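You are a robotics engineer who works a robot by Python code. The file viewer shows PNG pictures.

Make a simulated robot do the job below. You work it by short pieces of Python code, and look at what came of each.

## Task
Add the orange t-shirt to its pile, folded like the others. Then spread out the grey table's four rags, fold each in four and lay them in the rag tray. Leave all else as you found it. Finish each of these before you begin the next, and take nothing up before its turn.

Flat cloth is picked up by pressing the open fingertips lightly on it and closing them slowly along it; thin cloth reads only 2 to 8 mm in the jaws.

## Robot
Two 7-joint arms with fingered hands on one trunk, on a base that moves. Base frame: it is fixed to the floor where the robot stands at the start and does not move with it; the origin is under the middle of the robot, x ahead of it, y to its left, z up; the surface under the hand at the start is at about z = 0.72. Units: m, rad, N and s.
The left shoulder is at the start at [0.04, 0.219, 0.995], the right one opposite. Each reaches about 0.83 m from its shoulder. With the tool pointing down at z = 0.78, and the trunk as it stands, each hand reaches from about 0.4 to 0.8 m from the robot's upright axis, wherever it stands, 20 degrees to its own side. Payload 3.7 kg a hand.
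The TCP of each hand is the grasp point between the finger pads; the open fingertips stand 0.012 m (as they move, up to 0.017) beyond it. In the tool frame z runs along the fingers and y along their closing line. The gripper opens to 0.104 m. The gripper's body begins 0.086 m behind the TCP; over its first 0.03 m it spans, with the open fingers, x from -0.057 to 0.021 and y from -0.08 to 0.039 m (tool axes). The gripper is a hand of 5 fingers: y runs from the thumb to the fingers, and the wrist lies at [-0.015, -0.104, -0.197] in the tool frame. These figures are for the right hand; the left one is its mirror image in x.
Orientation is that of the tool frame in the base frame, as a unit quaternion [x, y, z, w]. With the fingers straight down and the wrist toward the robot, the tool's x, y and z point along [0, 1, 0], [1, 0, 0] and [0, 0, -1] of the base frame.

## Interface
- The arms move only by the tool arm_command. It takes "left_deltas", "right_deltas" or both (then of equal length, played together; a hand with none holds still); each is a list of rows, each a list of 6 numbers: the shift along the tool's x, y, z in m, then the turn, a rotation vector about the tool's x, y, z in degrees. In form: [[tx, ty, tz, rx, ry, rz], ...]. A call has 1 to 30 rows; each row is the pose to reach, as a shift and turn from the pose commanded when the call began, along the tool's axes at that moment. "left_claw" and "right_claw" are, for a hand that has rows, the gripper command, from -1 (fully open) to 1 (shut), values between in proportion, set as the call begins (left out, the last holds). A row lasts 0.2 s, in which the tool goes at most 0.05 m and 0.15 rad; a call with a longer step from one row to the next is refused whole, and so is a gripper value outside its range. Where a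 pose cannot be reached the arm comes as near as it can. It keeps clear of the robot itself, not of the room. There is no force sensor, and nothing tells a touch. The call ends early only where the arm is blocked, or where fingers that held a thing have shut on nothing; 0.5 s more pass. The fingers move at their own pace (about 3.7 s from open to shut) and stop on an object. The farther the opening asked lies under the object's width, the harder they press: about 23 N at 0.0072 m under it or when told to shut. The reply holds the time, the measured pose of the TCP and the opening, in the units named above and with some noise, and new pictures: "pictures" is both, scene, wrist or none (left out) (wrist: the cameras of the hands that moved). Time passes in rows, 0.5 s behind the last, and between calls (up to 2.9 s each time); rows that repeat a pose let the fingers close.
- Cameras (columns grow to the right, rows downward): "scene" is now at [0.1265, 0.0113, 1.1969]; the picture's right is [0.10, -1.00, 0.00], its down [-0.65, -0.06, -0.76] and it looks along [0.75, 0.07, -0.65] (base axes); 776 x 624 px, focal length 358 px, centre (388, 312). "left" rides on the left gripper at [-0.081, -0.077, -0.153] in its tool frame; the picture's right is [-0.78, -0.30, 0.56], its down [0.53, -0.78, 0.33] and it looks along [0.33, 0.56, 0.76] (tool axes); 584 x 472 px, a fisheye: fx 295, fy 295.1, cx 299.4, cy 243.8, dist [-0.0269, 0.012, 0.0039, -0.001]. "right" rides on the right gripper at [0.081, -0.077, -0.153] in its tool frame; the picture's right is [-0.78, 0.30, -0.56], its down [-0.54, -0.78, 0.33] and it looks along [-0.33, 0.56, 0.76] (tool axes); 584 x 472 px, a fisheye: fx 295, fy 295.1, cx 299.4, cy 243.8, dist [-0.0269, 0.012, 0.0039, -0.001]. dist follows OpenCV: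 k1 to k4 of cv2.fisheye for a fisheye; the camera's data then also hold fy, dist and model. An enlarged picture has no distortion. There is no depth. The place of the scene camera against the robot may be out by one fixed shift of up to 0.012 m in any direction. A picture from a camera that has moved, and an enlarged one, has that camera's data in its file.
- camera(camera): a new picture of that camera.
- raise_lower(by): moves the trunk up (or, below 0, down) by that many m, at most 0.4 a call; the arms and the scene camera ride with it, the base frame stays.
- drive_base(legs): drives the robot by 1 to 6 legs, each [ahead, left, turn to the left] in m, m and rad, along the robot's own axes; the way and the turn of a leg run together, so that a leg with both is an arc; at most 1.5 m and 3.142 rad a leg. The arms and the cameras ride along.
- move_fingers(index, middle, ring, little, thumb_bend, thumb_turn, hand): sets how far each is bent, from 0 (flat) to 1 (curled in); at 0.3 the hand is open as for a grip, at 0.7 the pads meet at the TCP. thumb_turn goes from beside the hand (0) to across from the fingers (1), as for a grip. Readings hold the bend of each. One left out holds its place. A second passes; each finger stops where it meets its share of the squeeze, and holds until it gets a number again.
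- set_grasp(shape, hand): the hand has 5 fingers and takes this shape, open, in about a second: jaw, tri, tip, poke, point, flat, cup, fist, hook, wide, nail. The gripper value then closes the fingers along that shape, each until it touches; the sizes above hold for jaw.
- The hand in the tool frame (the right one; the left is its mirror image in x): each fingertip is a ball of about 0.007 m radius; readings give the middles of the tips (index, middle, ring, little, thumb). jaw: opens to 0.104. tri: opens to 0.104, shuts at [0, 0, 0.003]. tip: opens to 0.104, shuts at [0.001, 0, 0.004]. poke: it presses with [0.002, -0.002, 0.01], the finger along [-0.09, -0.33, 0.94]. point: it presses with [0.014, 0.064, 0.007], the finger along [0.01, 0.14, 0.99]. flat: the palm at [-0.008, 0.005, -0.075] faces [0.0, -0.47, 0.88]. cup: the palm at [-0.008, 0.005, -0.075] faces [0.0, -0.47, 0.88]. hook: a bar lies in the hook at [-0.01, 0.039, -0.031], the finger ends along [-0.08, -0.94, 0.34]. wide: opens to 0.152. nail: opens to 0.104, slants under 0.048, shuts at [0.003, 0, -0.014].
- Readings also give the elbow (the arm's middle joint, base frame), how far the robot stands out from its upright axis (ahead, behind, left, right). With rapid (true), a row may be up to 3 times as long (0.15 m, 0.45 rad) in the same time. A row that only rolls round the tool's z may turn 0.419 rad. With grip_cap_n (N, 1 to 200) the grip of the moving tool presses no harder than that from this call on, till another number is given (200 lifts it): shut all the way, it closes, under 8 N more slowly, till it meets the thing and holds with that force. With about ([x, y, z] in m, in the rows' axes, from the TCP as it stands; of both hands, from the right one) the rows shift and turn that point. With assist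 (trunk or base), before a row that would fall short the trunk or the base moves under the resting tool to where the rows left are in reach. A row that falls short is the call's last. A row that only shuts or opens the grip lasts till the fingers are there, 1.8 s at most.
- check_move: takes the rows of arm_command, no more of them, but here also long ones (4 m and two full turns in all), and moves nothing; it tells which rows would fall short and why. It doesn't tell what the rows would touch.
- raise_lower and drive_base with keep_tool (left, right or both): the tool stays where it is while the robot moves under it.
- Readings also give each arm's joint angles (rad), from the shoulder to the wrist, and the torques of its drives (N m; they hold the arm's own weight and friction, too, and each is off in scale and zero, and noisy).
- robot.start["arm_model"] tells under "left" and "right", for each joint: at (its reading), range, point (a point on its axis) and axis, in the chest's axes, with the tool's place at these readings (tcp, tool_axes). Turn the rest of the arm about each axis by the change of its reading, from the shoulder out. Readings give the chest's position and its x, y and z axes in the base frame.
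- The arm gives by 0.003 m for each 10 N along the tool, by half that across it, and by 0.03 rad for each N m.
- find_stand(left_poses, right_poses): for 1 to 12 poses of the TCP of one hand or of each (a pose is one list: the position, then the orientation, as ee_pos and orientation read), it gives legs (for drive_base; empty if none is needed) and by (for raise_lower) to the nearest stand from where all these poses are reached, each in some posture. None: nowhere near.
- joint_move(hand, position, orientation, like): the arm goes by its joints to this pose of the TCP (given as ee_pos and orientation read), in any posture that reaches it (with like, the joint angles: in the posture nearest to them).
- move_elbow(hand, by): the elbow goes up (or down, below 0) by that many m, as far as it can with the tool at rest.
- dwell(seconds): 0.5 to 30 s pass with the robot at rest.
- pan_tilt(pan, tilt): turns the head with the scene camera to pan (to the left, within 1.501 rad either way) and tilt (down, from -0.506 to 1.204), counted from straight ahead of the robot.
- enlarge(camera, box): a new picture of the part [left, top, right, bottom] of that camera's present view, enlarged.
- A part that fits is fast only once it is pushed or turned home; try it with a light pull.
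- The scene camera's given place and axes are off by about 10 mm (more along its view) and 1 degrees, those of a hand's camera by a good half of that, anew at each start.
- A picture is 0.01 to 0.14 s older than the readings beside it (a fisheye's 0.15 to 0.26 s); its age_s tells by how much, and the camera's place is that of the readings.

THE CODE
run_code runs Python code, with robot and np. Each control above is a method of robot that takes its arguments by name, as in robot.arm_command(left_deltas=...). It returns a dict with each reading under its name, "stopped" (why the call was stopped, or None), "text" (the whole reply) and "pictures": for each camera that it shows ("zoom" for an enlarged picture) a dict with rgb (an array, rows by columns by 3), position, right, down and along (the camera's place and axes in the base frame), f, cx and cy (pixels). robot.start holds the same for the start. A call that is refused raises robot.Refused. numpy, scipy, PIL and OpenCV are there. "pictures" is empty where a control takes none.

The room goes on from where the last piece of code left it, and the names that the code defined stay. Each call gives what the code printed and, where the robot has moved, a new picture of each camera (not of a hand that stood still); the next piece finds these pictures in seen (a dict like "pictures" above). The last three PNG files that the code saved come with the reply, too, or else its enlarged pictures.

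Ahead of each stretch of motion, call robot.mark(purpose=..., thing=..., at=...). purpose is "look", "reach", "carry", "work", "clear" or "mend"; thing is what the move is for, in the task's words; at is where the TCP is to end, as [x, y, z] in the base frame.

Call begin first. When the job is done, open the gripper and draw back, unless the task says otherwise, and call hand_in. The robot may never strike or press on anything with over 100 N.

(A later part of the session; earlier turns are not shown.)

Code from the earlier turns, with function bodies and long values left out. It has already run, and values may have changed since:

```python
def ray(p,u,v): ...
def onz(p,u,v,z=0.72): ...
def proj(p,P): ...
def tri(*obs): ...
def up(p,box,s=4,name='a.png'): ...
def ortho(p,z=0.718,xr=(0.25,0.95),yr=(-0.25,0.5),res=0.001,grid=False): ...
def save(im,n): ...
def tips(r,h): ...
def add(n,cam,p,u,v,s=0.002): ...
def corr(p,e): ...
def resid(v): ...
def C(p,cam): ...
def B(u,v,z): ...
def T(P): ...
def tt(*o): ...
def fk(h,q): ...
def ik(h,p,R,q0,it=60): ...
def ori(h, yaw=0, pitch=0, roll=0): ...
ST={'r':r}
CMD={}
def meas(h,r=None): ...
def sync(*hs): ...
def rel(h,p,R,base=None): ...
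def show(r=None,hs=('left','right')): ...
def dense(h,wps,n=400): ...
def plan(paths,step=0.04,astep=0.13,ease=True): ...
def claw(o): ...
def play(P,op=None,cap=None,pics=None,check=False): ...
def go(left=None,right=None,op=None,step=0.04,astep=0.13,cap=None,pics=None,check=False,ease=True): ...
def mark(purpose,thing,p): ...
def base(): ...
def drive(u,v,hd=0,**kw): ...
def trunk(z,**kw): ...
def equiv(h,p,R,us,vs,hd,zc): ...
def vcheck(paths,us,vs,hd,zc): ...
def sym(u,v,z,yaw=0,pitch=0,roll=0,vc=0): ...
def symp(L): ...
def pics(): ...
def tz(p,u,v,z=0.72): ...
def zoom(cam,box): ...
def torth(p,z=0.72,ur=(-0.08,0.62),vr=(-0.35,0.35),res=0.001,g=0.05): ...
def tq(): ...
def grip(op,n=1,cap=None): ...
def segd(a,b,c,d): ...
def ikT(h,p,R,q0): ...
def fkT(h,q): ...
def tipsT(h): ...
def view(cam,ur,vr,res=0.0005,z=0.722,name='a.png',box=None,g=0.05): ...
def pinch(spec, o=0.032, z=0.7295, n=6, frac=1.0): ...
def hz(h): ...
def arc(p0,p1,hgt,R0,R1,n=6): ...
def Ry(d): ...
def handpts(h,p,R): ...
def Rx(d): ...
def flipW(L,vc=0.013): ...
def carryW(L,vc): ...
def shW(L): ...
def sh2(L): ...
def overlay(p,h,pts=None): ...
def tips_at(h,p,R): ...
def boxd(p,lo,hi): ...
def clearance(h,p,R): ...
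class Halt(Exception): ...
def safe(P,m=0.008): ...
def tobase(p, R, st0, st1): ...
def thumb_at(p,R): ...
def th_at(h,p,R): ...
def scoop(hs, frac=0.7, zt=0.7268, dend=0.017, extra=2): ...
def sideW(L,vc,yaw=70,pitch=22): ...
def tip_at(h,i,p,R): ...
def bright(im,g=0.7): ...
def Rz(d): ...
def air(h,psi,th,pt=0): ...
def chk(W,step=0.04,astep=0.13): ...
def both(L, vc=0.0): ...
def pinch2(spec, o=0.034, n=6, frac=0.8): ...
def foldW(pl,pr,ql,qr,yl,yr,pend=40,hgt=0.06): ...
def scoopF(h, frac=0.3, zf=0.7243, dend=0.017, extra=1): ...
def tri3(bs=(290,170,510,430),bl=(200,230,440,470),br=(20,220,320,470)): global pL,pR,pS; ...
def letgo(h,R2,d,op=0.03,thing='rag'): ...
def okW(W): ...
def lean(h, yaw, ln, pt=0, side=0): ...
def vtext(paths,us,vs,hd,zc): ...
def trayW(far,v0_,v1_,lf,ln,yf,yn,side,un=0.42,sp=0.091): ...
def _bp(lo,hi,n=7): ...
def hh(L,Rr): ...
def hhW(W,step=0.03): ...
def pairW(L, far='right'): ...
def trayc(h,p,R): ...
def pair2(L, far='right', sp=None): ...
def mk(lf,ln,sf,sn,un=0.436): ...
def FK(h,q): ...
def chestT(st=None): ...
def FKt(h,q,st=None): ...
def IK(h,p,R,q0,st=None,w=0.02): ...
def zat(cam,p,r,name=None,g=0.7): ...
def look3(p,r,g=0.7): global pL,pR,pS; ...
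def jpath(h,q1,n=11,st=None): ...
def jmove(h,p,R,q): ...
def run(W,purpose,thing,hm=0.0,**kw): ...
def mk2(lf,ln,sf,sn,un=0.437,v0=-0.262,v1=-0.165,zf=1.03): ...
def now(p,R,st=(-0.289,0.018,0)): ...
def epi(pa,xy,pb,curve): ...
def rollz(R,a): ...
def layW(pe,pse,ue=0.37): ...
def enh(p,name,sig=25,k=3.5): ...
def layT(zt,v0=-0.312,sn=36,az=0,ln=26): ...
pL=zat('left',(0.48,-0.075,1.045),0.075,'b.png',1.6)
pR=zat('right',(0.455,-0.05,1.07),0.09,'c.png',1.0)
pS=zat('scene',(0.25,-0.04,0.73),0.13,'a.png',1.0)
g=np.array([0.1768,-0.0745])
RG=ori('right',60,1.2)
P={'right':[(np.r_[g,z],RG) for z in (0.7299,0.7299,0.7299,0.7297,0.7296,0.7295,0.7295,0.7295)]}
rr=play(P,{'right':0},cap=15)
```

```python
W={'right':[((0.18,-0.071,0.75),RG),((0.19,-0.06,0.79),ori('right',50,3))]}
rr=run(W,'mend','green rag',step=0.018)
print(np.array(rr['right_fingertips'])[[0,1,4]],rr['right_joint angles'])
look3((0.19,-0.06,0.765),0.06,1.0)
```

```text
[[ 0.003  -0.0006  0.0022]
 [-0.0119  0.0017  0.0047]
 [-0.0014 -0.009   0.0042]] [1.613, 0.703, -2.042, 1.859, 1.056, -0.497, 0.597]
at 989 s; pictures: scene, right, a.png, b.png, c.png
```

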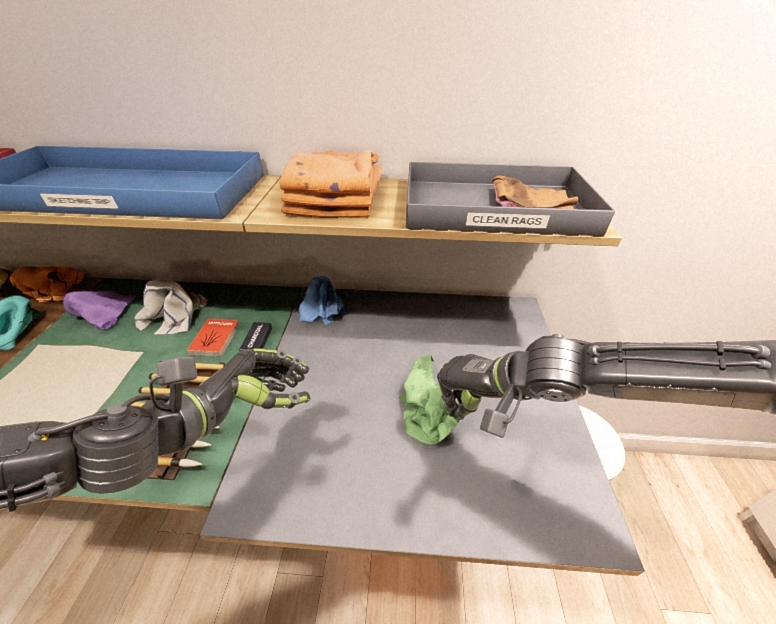

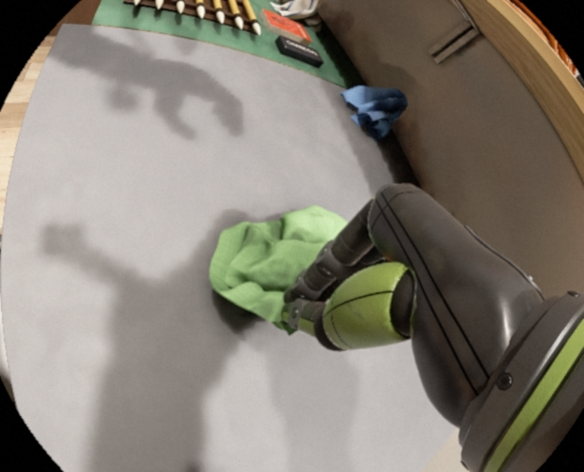

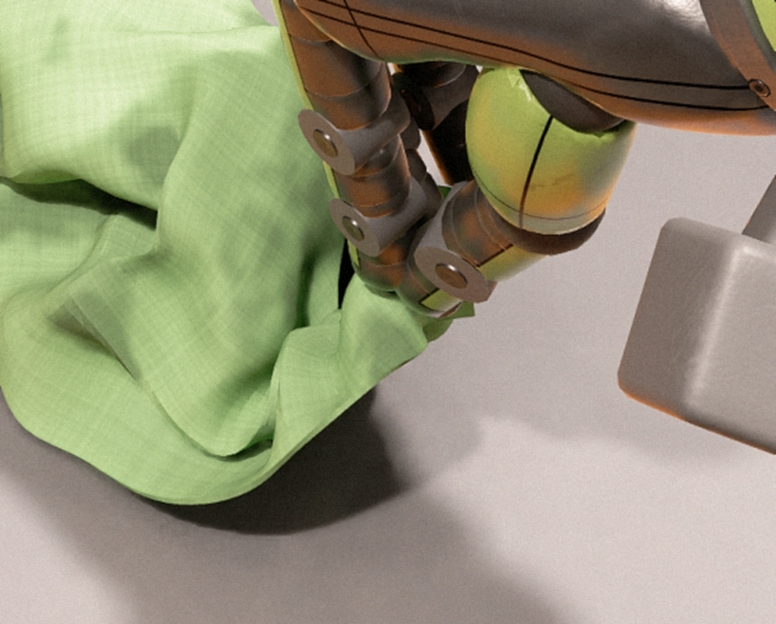

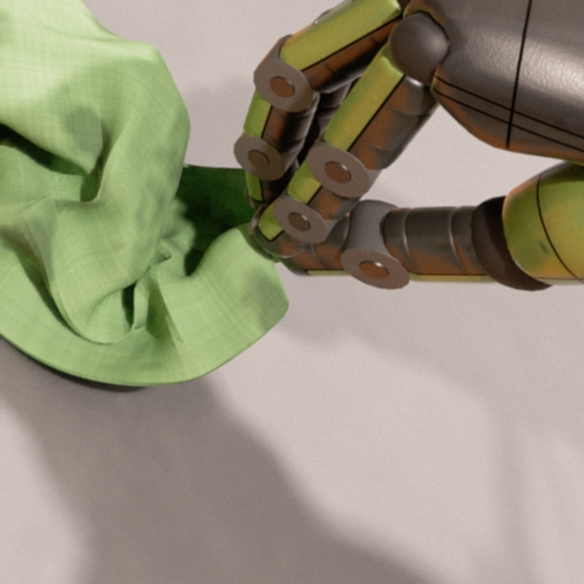

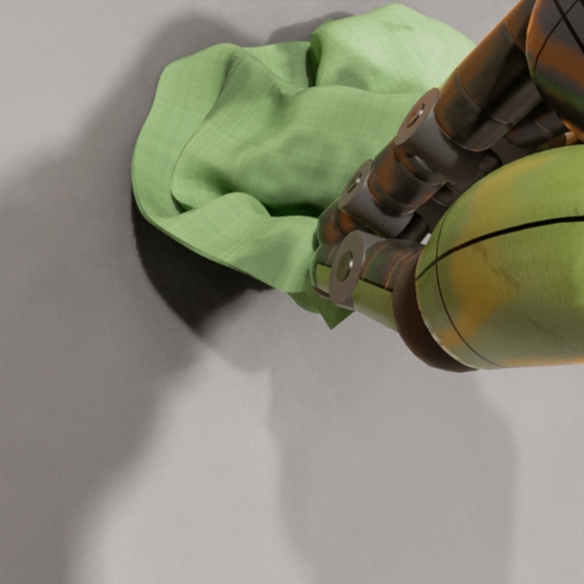

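```python
W={'right':[((0.215,-0.035,0.92),air('right',-35,6,8)),((0.235,-0.02,1.07),air('right',-18,12,12))]}
print(hh(CMD['left'],(np.array(W['right'][-1][0]),W['right'][-1][1])));chk(W)
rr=run(W,'mend','green rag',step=0.03)
print(np.array(rr['right_fingertips'])[[0,1,4],1],rr['right_joint angles'])
look3((0.235,-0.01,0.88),0.13,0.9)
```

```text
0.2233956814829531
8 True every row is in reach | right 
[-0.0006  0.0017 -0.0088] [2.025, 0.653, -1.712, 1.874, 1.3, -0.967, 1.178]
at 996 s; pictures: scene, right, a.png, b.png, c.png
```

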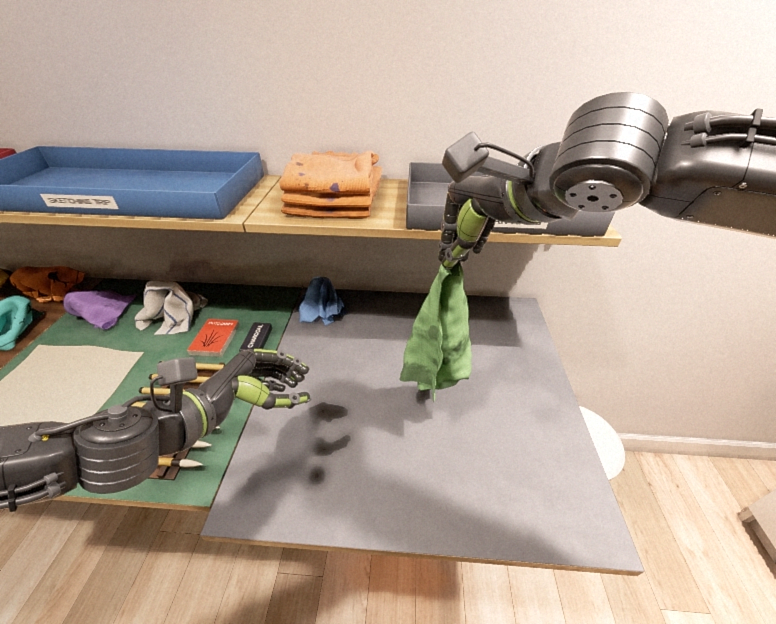

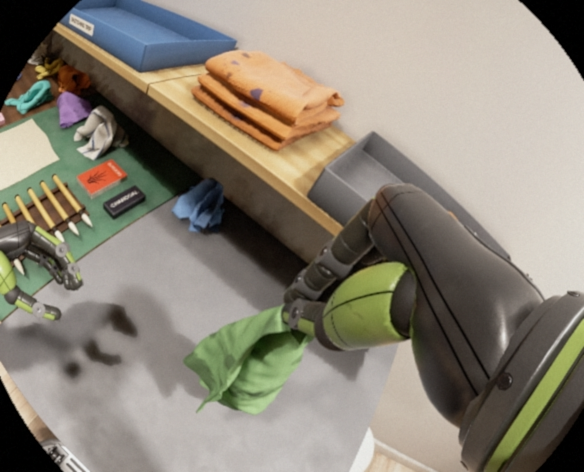

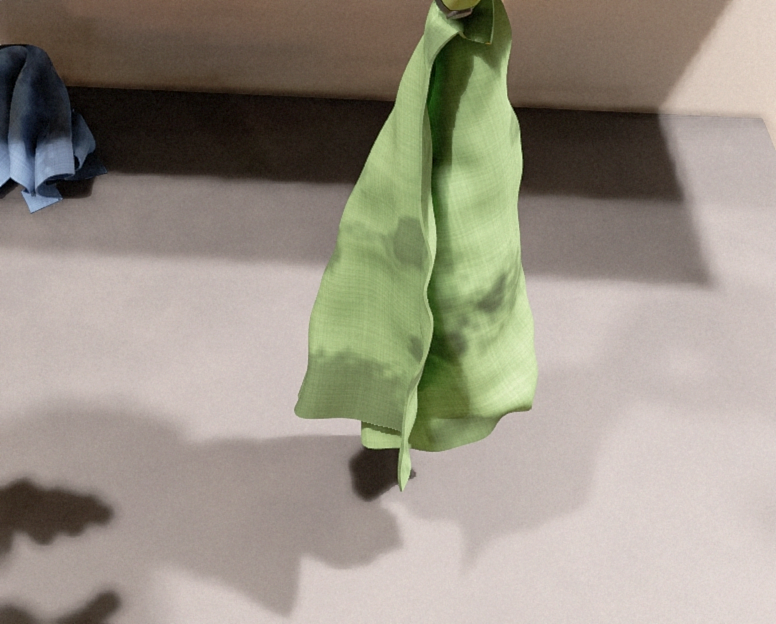

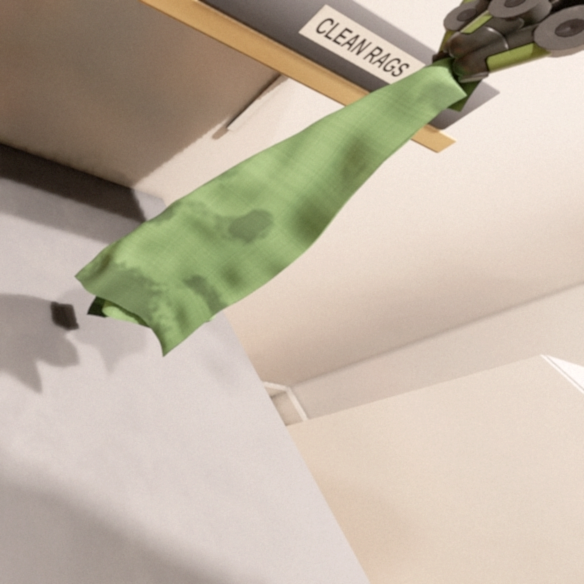

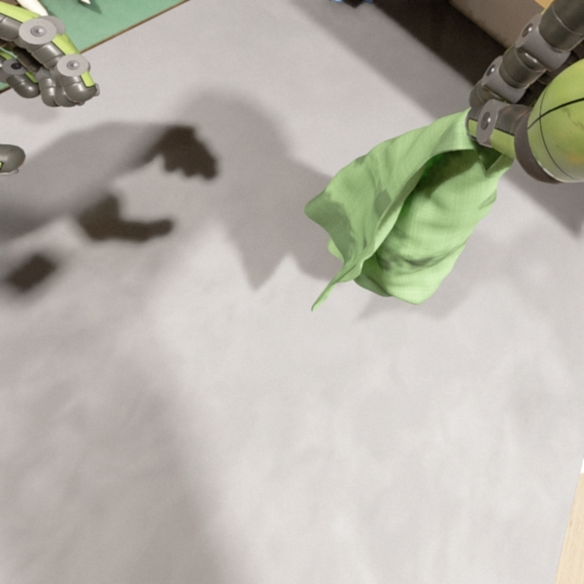

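```python
c0,e=tt((pS,402,491),(pL,163,356),(pR,312,310));print('corner',c0,e)
print('left flute',tt((pS,296,412),(pL,76,276),(pR,305,210)))
cL=[(163,356),(158,335),(148,322),(125,306),(95,295),(76,276)]
for xy in [(402,450),(400,430),(350,418)]: print(xy,epi(pS,xy,pL,cL)[:2])
cL=[(163,356),(185,338),(215,315),(270,278),(310,245)]
for xy in [(408,440),(415,390),(430,330)]: print('up',xy,epi(pS,xy,pL,cL)[:2])
print(T(np.array(ST['r']['left_elbow'])),ST['r']['left_joint angles'])
for q0 in ([1.527,1.325,-2.042,2.332,-0.126,-0.541,2.761],[0.3,0.8,-0.7,2.2,0.1,-0.5,2.0],[-0.2,0.4,-0.2,2.2,0.2,-0.55,1.57]):
    s,e=IK('left',np.array([0.2,0.02,0.87]),air('left',38,82,0),np.array(q0));print(np.round(s,2),round(e,4),np.round(FKt('left',s)[2][3],3))
```

```text
corner [ 0.1786 -0.0202  0.8243] [0.0024 0.002  0.0005]
left flute (array([0.2375, 0.0357, 0.8091]), array([0.0069, 0.0156, 0.0091]))
(402, 450) (array([ 0.1958, -0.0195,  0.8287]), np.float64(0.0))
(400, 430) (array([ 0.2109, -0.0193,  0.8241]), np.float64(0.0001))
(350, 418) (array([0.2058, 0.0058, 0.8377]), np.float64(0.0))
up (408, 440) (array([ 0.1843, -0.0199,  0.8516]), np.float64(0.0))
up (415, 390) (array([ 0.1889, -0.0205,  0.8817]), np.float64(0.0002))
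up (430, 330) (array([ 0.1936, -0.0237,  0.9165]), np.float64(0.0004))
[-0.1539  0.541   1.0889] [1.477, 1.326, -1.993, 2.33, -0.117, -0.541, 2.744]
[ 0.69  0.59 -1.41  2.04 -0.67 -1.14  3.  ] 0.0014 [-0.07   0.397  0.896]
[ 0.02  0.18 -0.6   2.04 -0.56 -0.64  2.16] 0.0008 [-0.225  0.282  0.792]
[-0.14 -0.14 -0.35  2.04 -0.2  -0.49  1.5 ] 0.0005 [-0.273  0.188  0.793]
at 996 s; pictures: none, as the robot has not moved
```

```python
W={'right':[((0.245,-0.015,1.108),air('right',36,22,6))],'left':[((0.155,0.115,0.872),air('left',32,78,0))]}
print(hhW(W).min());chk(W)
W2={'left':W['left']+[((0.225,0.015,0.878),air('left',35,84,0))]};chk(W2)
```

```text
0.209
8 True every row is in reach | left 
8 True every row is in reach | left
at 999 s; pictures: scene
```

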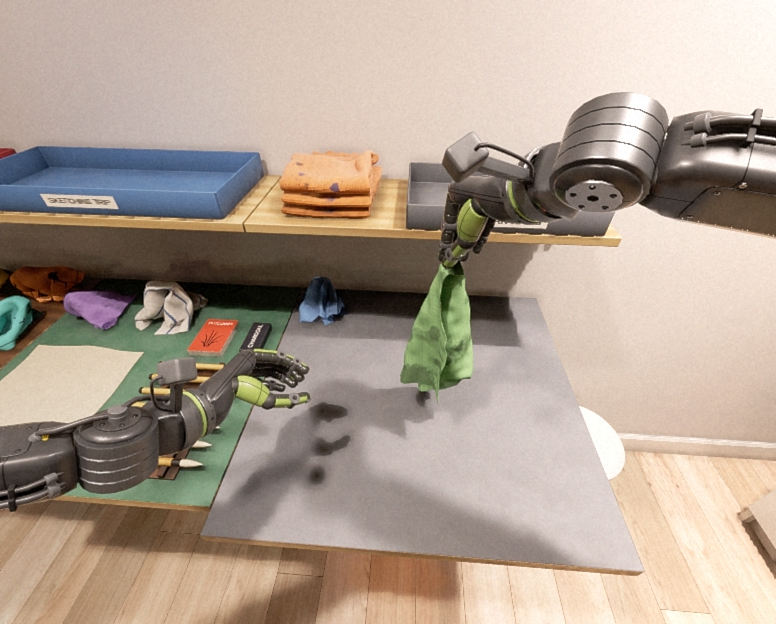

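```python
rr=run(W,'reach','green rag',astep=0.1)
print(np.array(rr['right_fingertips'])[[0,1,4],1],rr['right_joint angles'],rr['left_joint angles'])
for _ in range(3): robot.camera(camera='scene')
look3((0.22,0.025,0.87),0.07,0.9)
```

```text
[-0.0006  0.0017 -0.0088] [2.162, 0.344, -1.737, 1.726, 1.297, -1.548, 2.126] [0.508, 0.997, -1.243, 2.272, -0.665, -0.864, 3.007]
at 1005 s; pictures: scene, right, left, a.png, b.png, c.png
```

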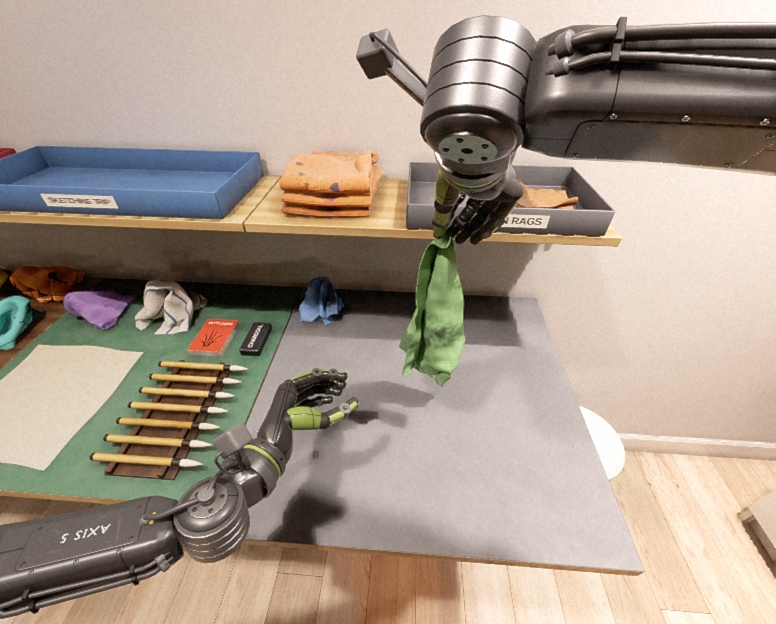

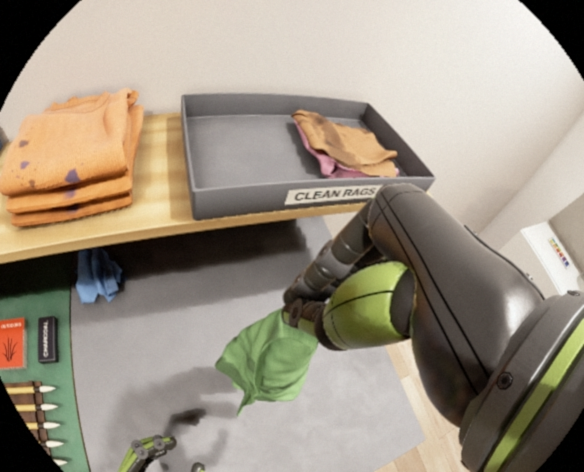

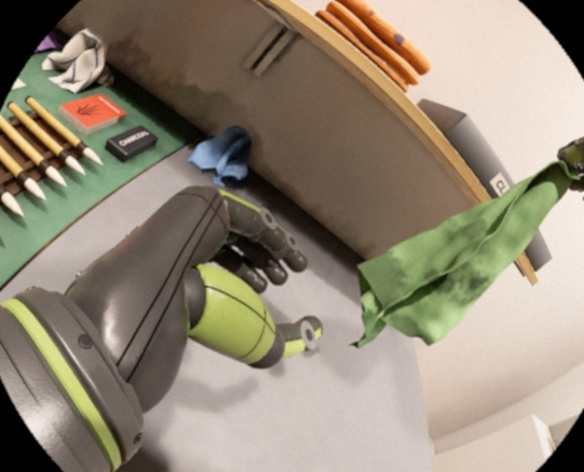

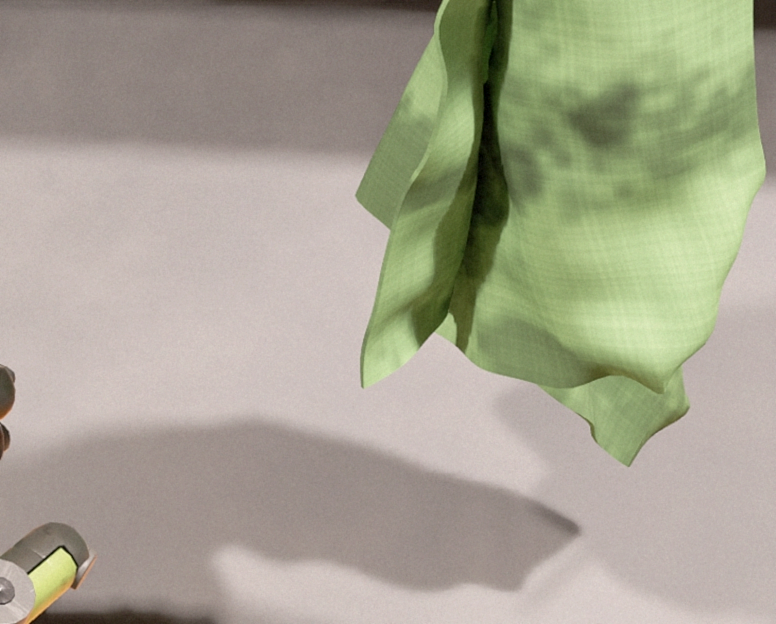

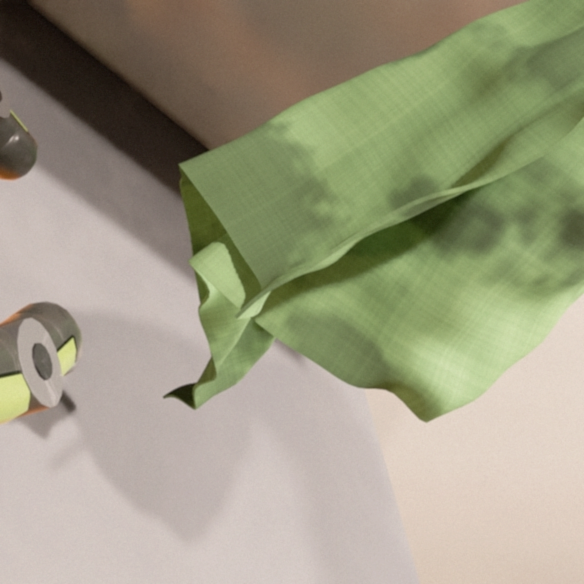

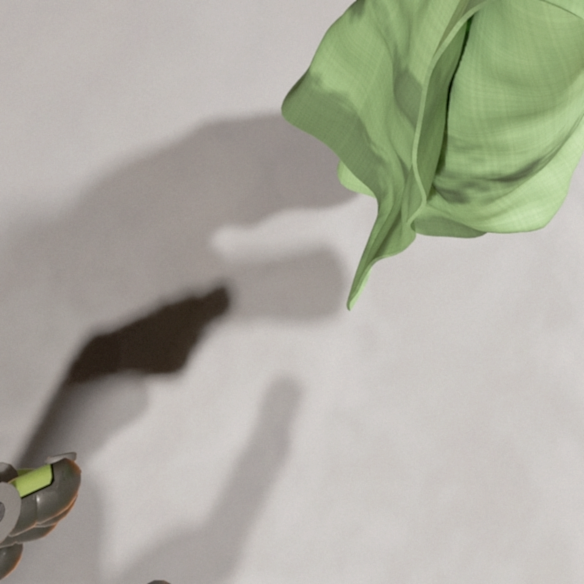

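```python
c0,e=tt((pS,362,387),(pL,237,318),(pR,349,310));print('corner',c0,e)
print('SR',tt((pS,362,387),(pR,349,310)),'SL',tt((pS,362,387),(pL,237,318)))
cR=[(349,310),(362,270),(380,215),(378,200)]
for xy in [(395,372),(420,347),(445,318)]: print('low',xy,epi(pS,xy,pR,cR)[:2])
cL=[(237,318),(262,292),(300,270),(350,243),(400,213)]
for xy in [(368,330),(380,275),(395,218)]: print('up',xy,epi(pS,xy,pL,cL)[:2])
print('flute',tt((pS,356,195),(pL,179,164),(pR,282,110)))
```

```text
corner [0.1961 0.0285 0.8669] [0.0036 0.0015 0.0033]
SR (array([0.1954, 0.0286, 0.8707]), array([0.0032, 0.0032])) SL (array([0.1945, 0.0311, 0.8682]), array([0.002, 0.002]))
low (395, 372) (array([0.1985, 0.0237, 0.8729]), np.float64(0.0001))
low (420, 347) (array([0.2069, 0.0178, 0.873 ]), np.float64(0.0))
low (445, 318) (array([0.2151, 0.0119, 0.875 ]), np.float64(0.0002))
up (368, 330) (array([0.1963, 0.0309, 0.8903]), np.float64(0.0001))
up (380, 275) (array([0.1974, 0.0289, 0.9092]), np.float64(0.0001))
up (395, 218) (array([0.2026, 0.0255, 0.9219]), np.float64(0.0011))
flute (array([0.2733, 0.0355, 0.855 ]), array([0.0021, 0.0015, 0.002 ]))
at 1005 s; pictures: none, as the robot has not moved
```

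```python
Rg=air('left',44,84,0);G=np.array([0.2085,0.018,0.886])
W={'left':[(G-0.045*Rg[:,2]+[0,0,-0.006],Rg),(G,Rg)]};chk(W)
rr=run(W,'reach','green rag',op={'left':0.03},step=0.022,astep=0.1)
print(tipsT('left'),rr['left_joint angles'],T(np.array(rr['left_elbow'])))
look3(G,0.05,0.9)
```

```text
3 True every row is in reach | left 
[[ 0.2287  0.0295  0.8927]
 [ 0.2262  0.0319  0.8746]
 [ 0.2238  0.037   0.8596]
 [ 0.2138  0.0461  0.8445]
 [ 0.1933 -0.0005  0.886 ]] [0.367, 0.401, -1.025, 2.033, -0.764, -1.051, 2.71] [-0.1308  0.3454  0.8299]
at 1009 s; pictures: scene, left, a.png, b.png, c.png
```

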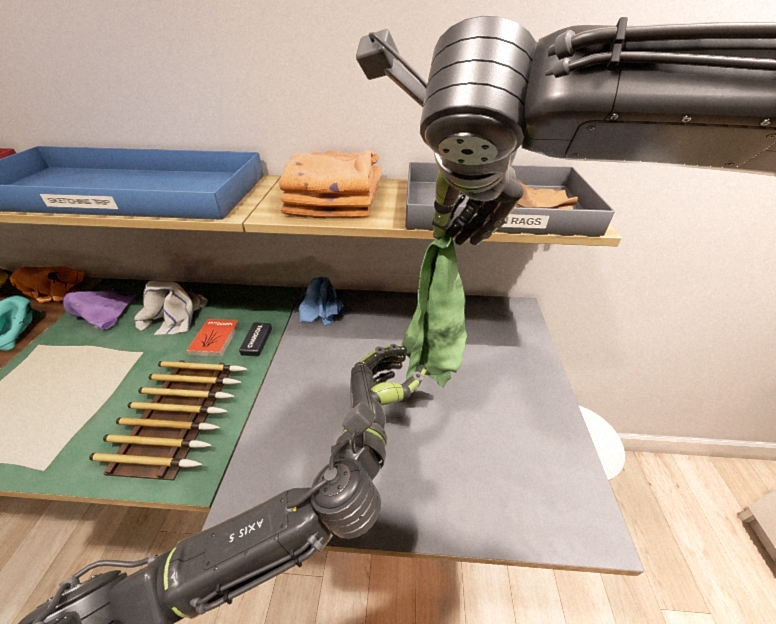

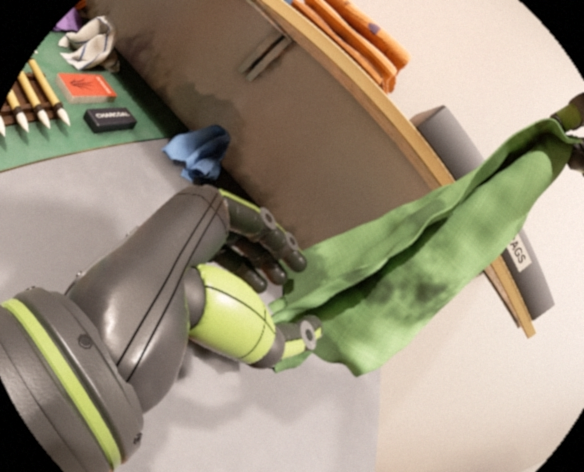

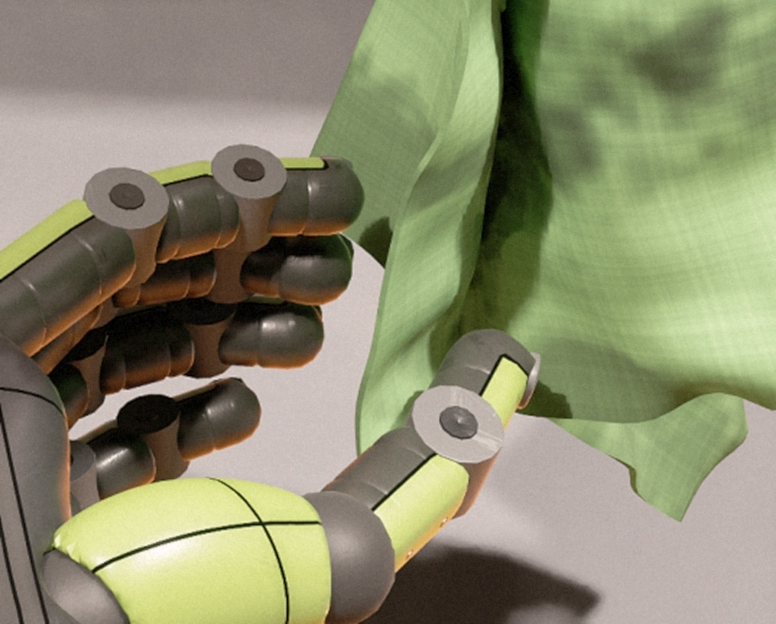

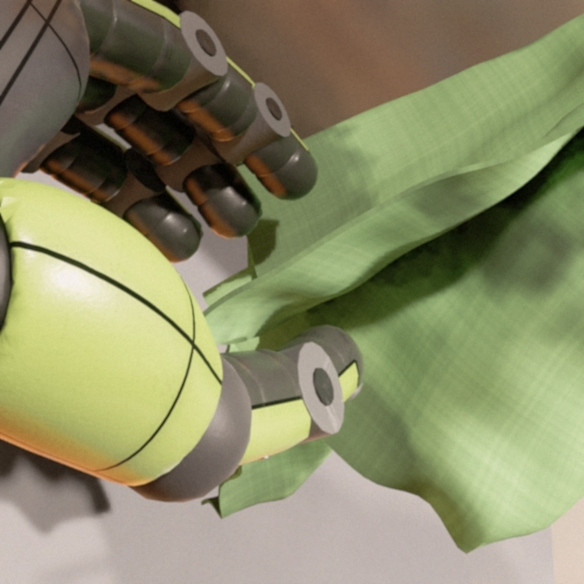

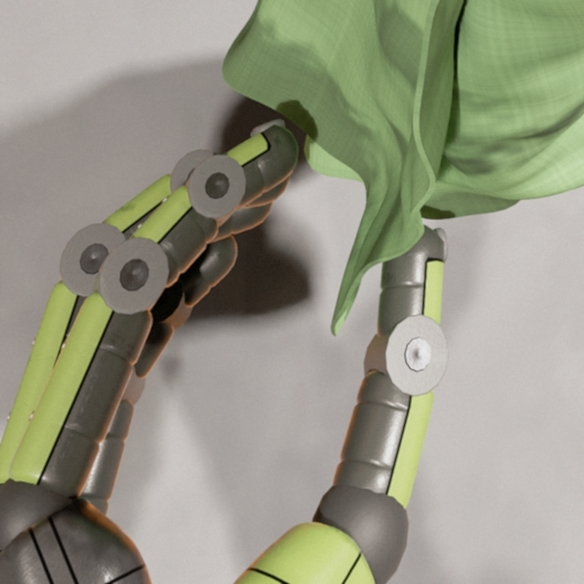

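```python
rr=play({'left':[CMD['left']]},{'left':0},cap=10)
print(np.array(rr['left_fingertips'])[[0,1,4]],np.array(rr['right_fingertips'])[[0,1,4],1])
look3(G,0.05,0.9)
z=zat('scene',CMD['right'][0]-[0,0,0.015],0.04,'c.png',0.8)
```

```text
[[-0.008   0.0025  0.0039]
 [ 0.0105  0.0016  0.0037]
 [-0.0008 -0.0068  0.0047]] [-0.0006  0.0017 -0.0088]
at 1015 s; pictures: scene, left, a.png, b.png, c.png
```

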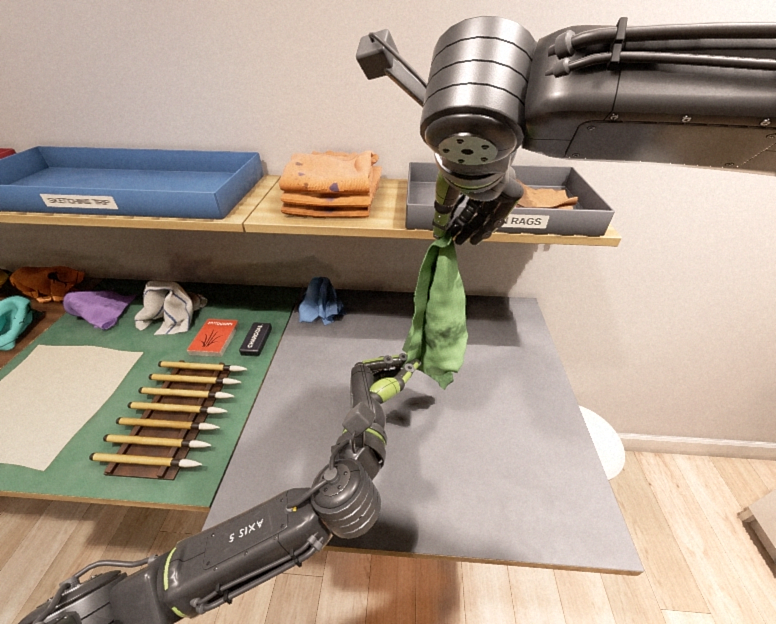

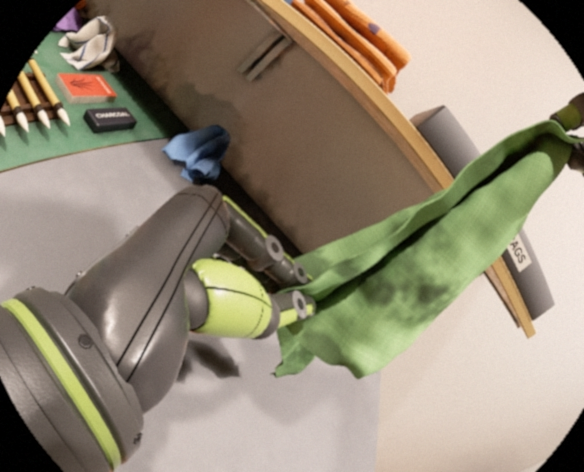

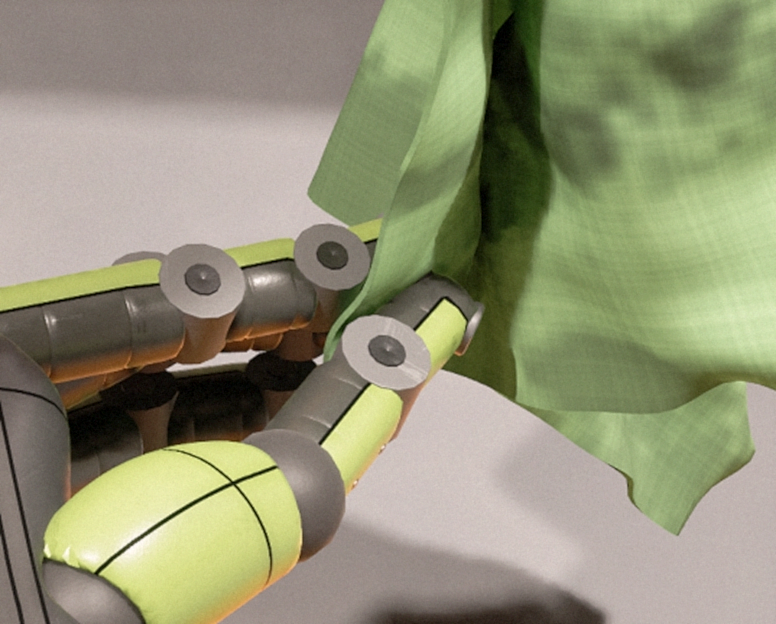

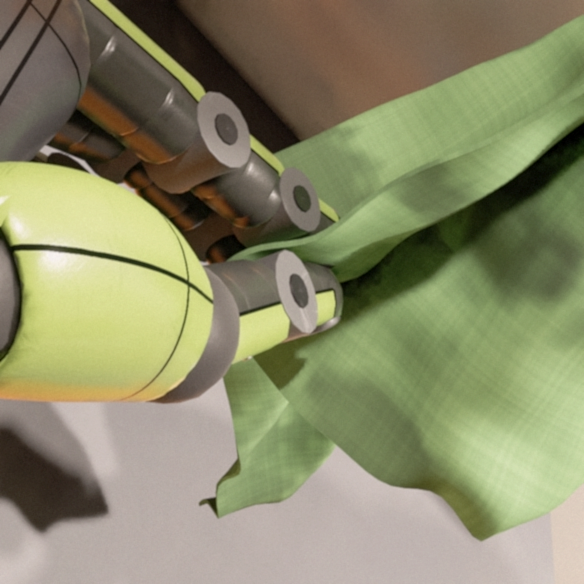

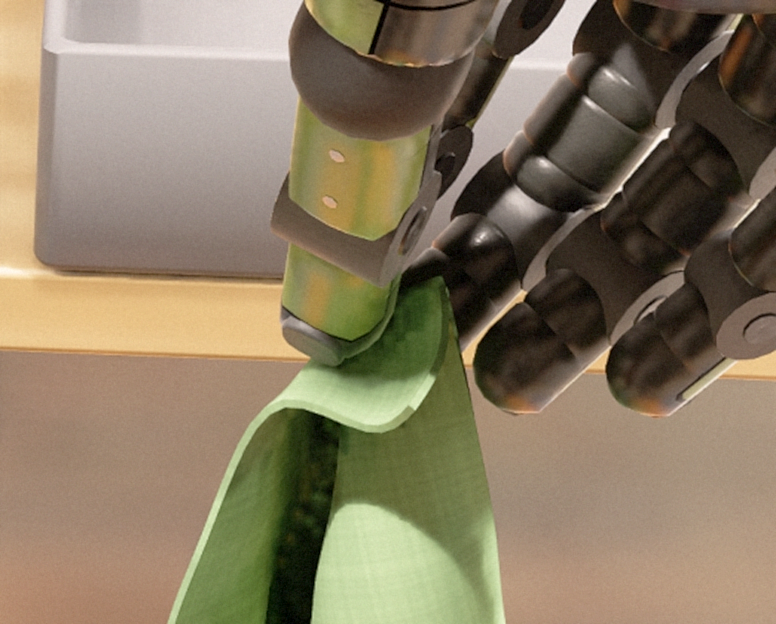

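```python
VC=0.015
Wl=both([(0.30,.105,0.995,-8,20,18)],VC)
W={'left':[((0.245,0.075,0.925),air('left',20,56,6))]+Wl['left'],
   'right':[((0.265,-0.06,1.06),air('right',14,22,12))]+Wl['right']}
print(hhW(W).min());chk(W)
P=plan(W,0.03,0.11);print(np.round([np.linalg.norm(a[0]-b[0]) for a,b in zip(P['left'],P['right'])],3))
rr=run(W,'work','green rag',step=0.03,astep=0.11)
for h in ('left','right'): print(np.array(rr[h+'_fingertips'])[[0,1,4],1],rr[h+'_joint angles'])
pS=zat('scene',(0.3,0.015,0.88),0.16,'a.png',0.8)
pL=zoom('left',[270,130,570,400]);save(bright(pL['rgb'],0.8),'b.png')
pR=zoom('right',[20,130,330,420]);save(bright(pR['rgb'],0.8),'c.png')
```

```text
0.096
11 True every row is in reach | left 
[0.222 0.211 0.203 0.197 0.193 0.19  0.19  0.191 0.195 0.2   0.207 0.21 ]
[ 0.0033  0.0016 -0.0065] [1.393, 0.78, -1.232, 1.855, 0.848, -1.026, 1.204]
[-0.0006  0.0017 -0.0088] [1.894, 0.794, -1.888, 1.852, 0.915, -0.724, 1.499]
at 1018 s; pictures: scene, right, left, a.png, b.png, c.png
```

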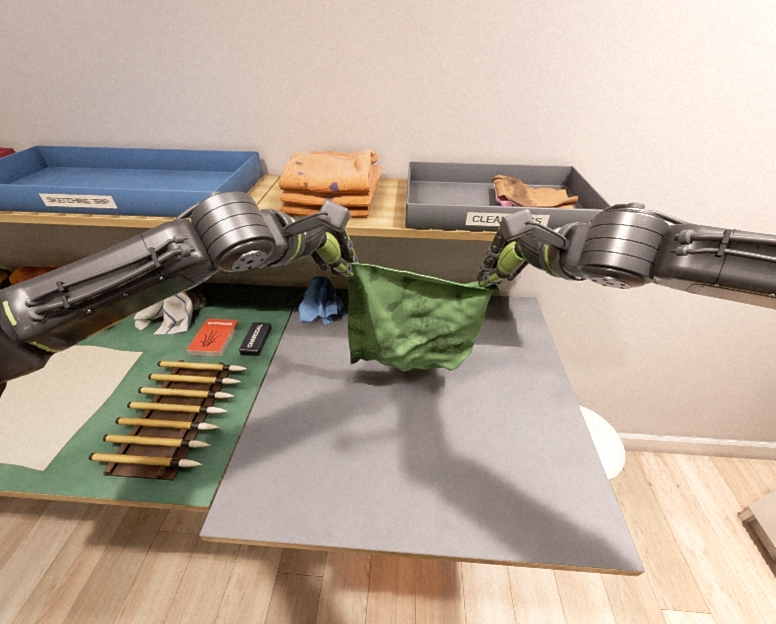

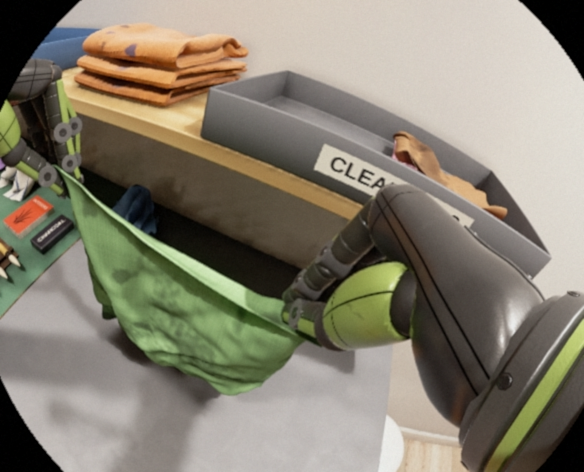

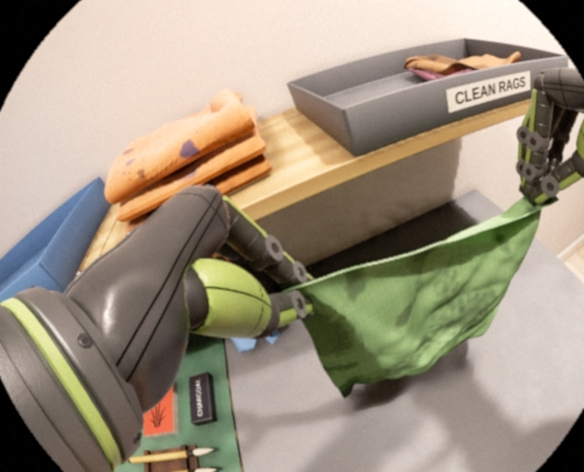

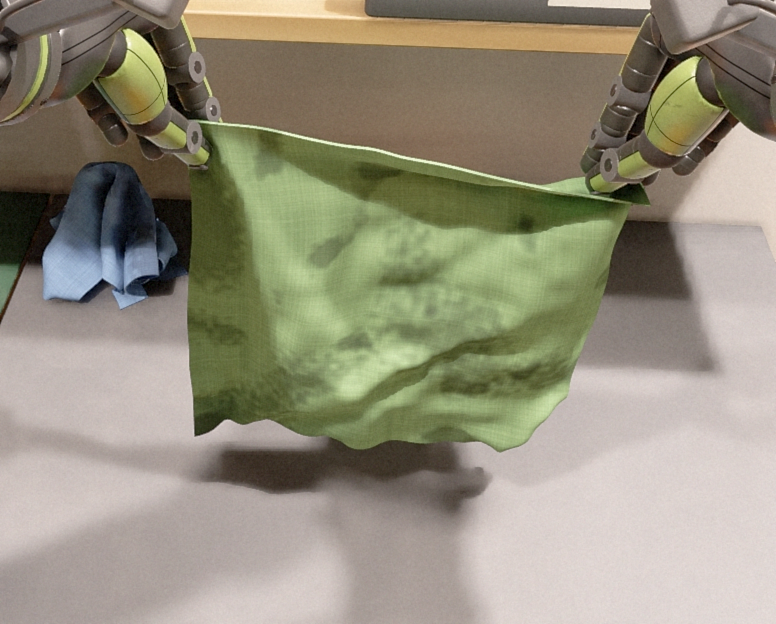

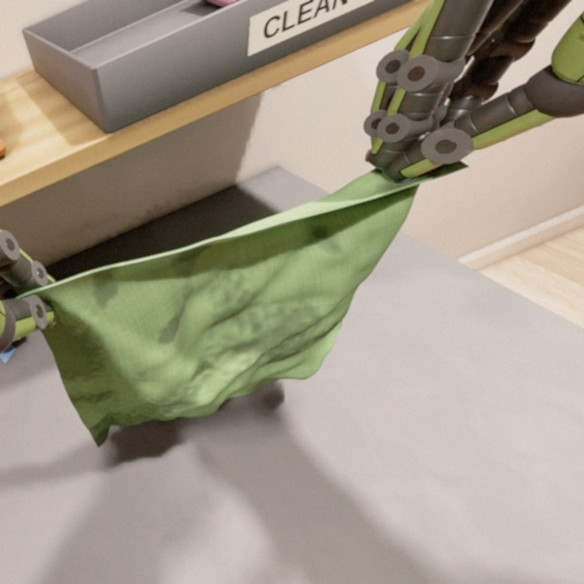

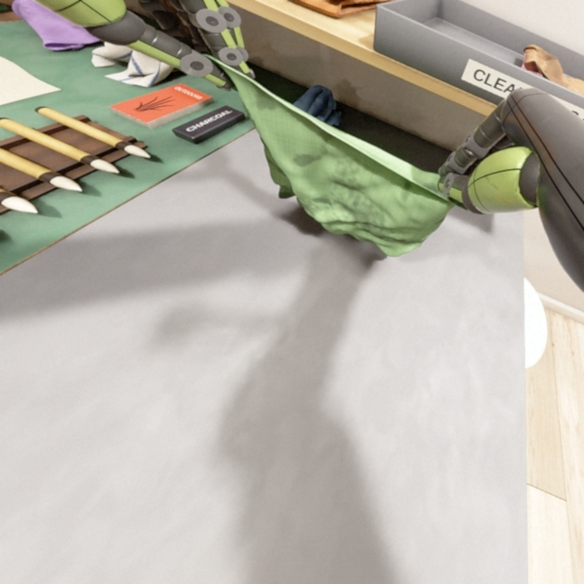

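```python
print('BL',tt((pS,195,436),(pL,100,447),(pR,285,198)),'BR bend',tt((pS,500,451),(pL,310,378),(pR,390,256)))
print('mid',tt((pS,360,448),(pL,195,417),(pR,335,234)))
LB=[(0.337,.105,0.988,-8,18,24),(0.305,.105,0.962,-8,17,24),(0.255,.105,0.925,-8,16,25),(0.195,.105,0.862,-8,14,27),(0.14,.105,0.797,-8,11,31),(0.105,.105,0.747,-9,8,34)]
W=both(LB,VC);print(hhW(W).min());chk(W)
```

```text
BL (array([0.3178, 0.1385, 0.7375]), array([0.0038, 0.008 , 0.007 ])) BR bend (array([ 0.289 , -0.0647,  0.776 ]), array([0.0037, 0.0056, 0.0059]))
mid (array([0.302 , 0.0309, 0.7485]), array([0.0057, 0.0075, 0.0039]))
0.045
10 True every row is in reach | left
at 1020 s; pictures: scene
```

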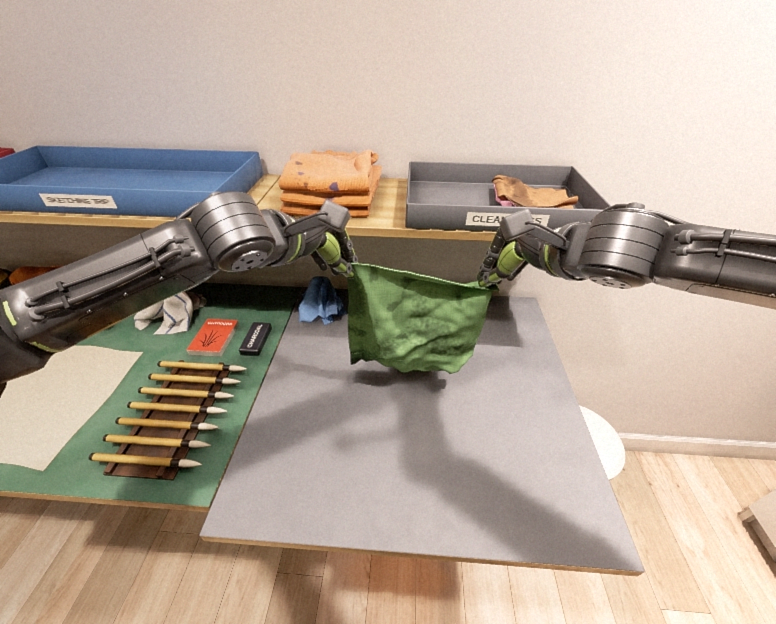

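```python
LB=[(0.337,.105,0.99,-8,18,24),(0.303,.105,0.967,-8,17,24),(0.255,.105,0.934,-8,16,25),(0.195,.105,0.87,-8,14,27),(0.14,.105,0.80,-8,11,31),(0.102,.105,0.747,-9,8,34)]
W=both(LB,VC)
rr=run(W,'work','green rag',step=0.028,hm=0.02)
for h in ('left','right'): print(np.array(rr[h+'_fingertips'])[[0,1,4],1],rr[h+'_joint angles'])
pS=zat('scene',(0.22,0.015,0.73),0.17,'a.png',0.9)
```

```text
[ 0.0033  0.0016 -0.0065] [0.567, 0.852, -1.581, 2.222, -0.714, -1.229, 1.794]
[-0.0006  0.0017 -0.0091] [1.042, 0.775, -2.126, 2.22, -0.637, -1.435, 2.087]
at 1024 s; pictures: scene, right, left, a.png
```

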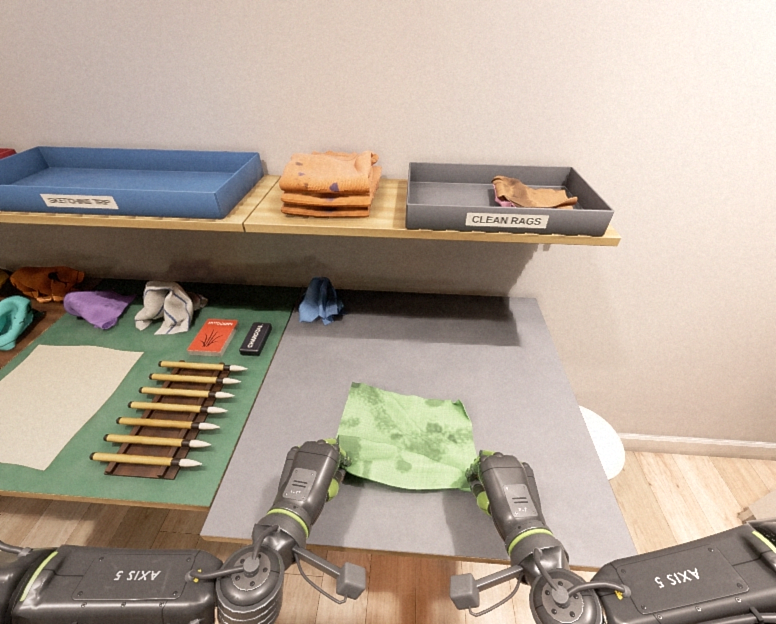

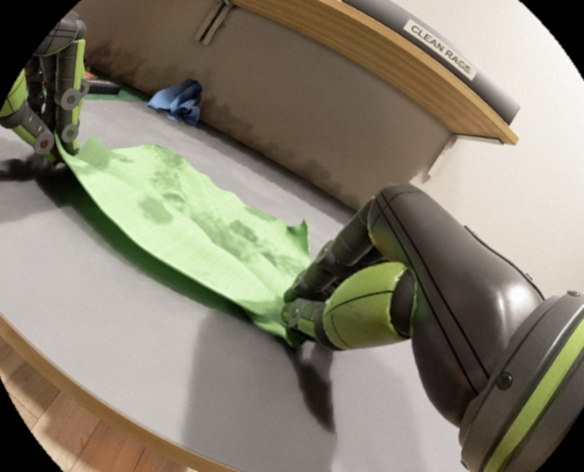

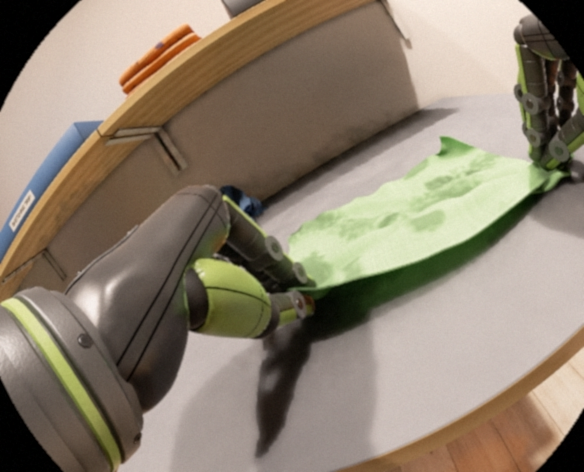

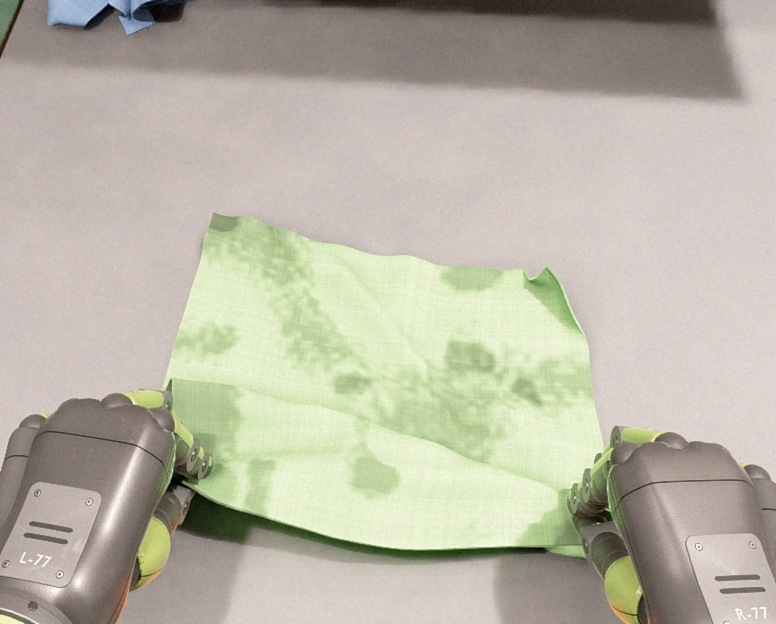

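```python
for n,xy,z in [('FL',(213,213),0.722),('FM',(400,256),0.722),('FR',(548,268),0.735),('NM',(400,551),0.735),('waveL',(171,379),0.745),('waveM',(380,425),0.74)]: print(n,tz(pS,*xy,z))
pL=zoom('left',[270,100,584,340]);save(bright(pL['rgb'],1.6),'b.png')
pR=zoom('right',[20,100,340,380]);save(bright(pR['rgb'],1.6),'c.png')
pS=zat('scene',(0.19,0.015,0.73),0.14,'a.png',1.7)
```

```text
FL [0.2936 0.1332 0.722 ]
FM [0.2684 0.0094 0.722 ]
FR [ 0.2565 -0.0816  0.735 ]
NM [0.0791 0.0065 0.735 ]
waveL [0.1589 0.1357 0.745 ]
waveM [0.1429 0.0188 0.74  ]
at 1024 s; pictures: b.png, c.png, a.png
```

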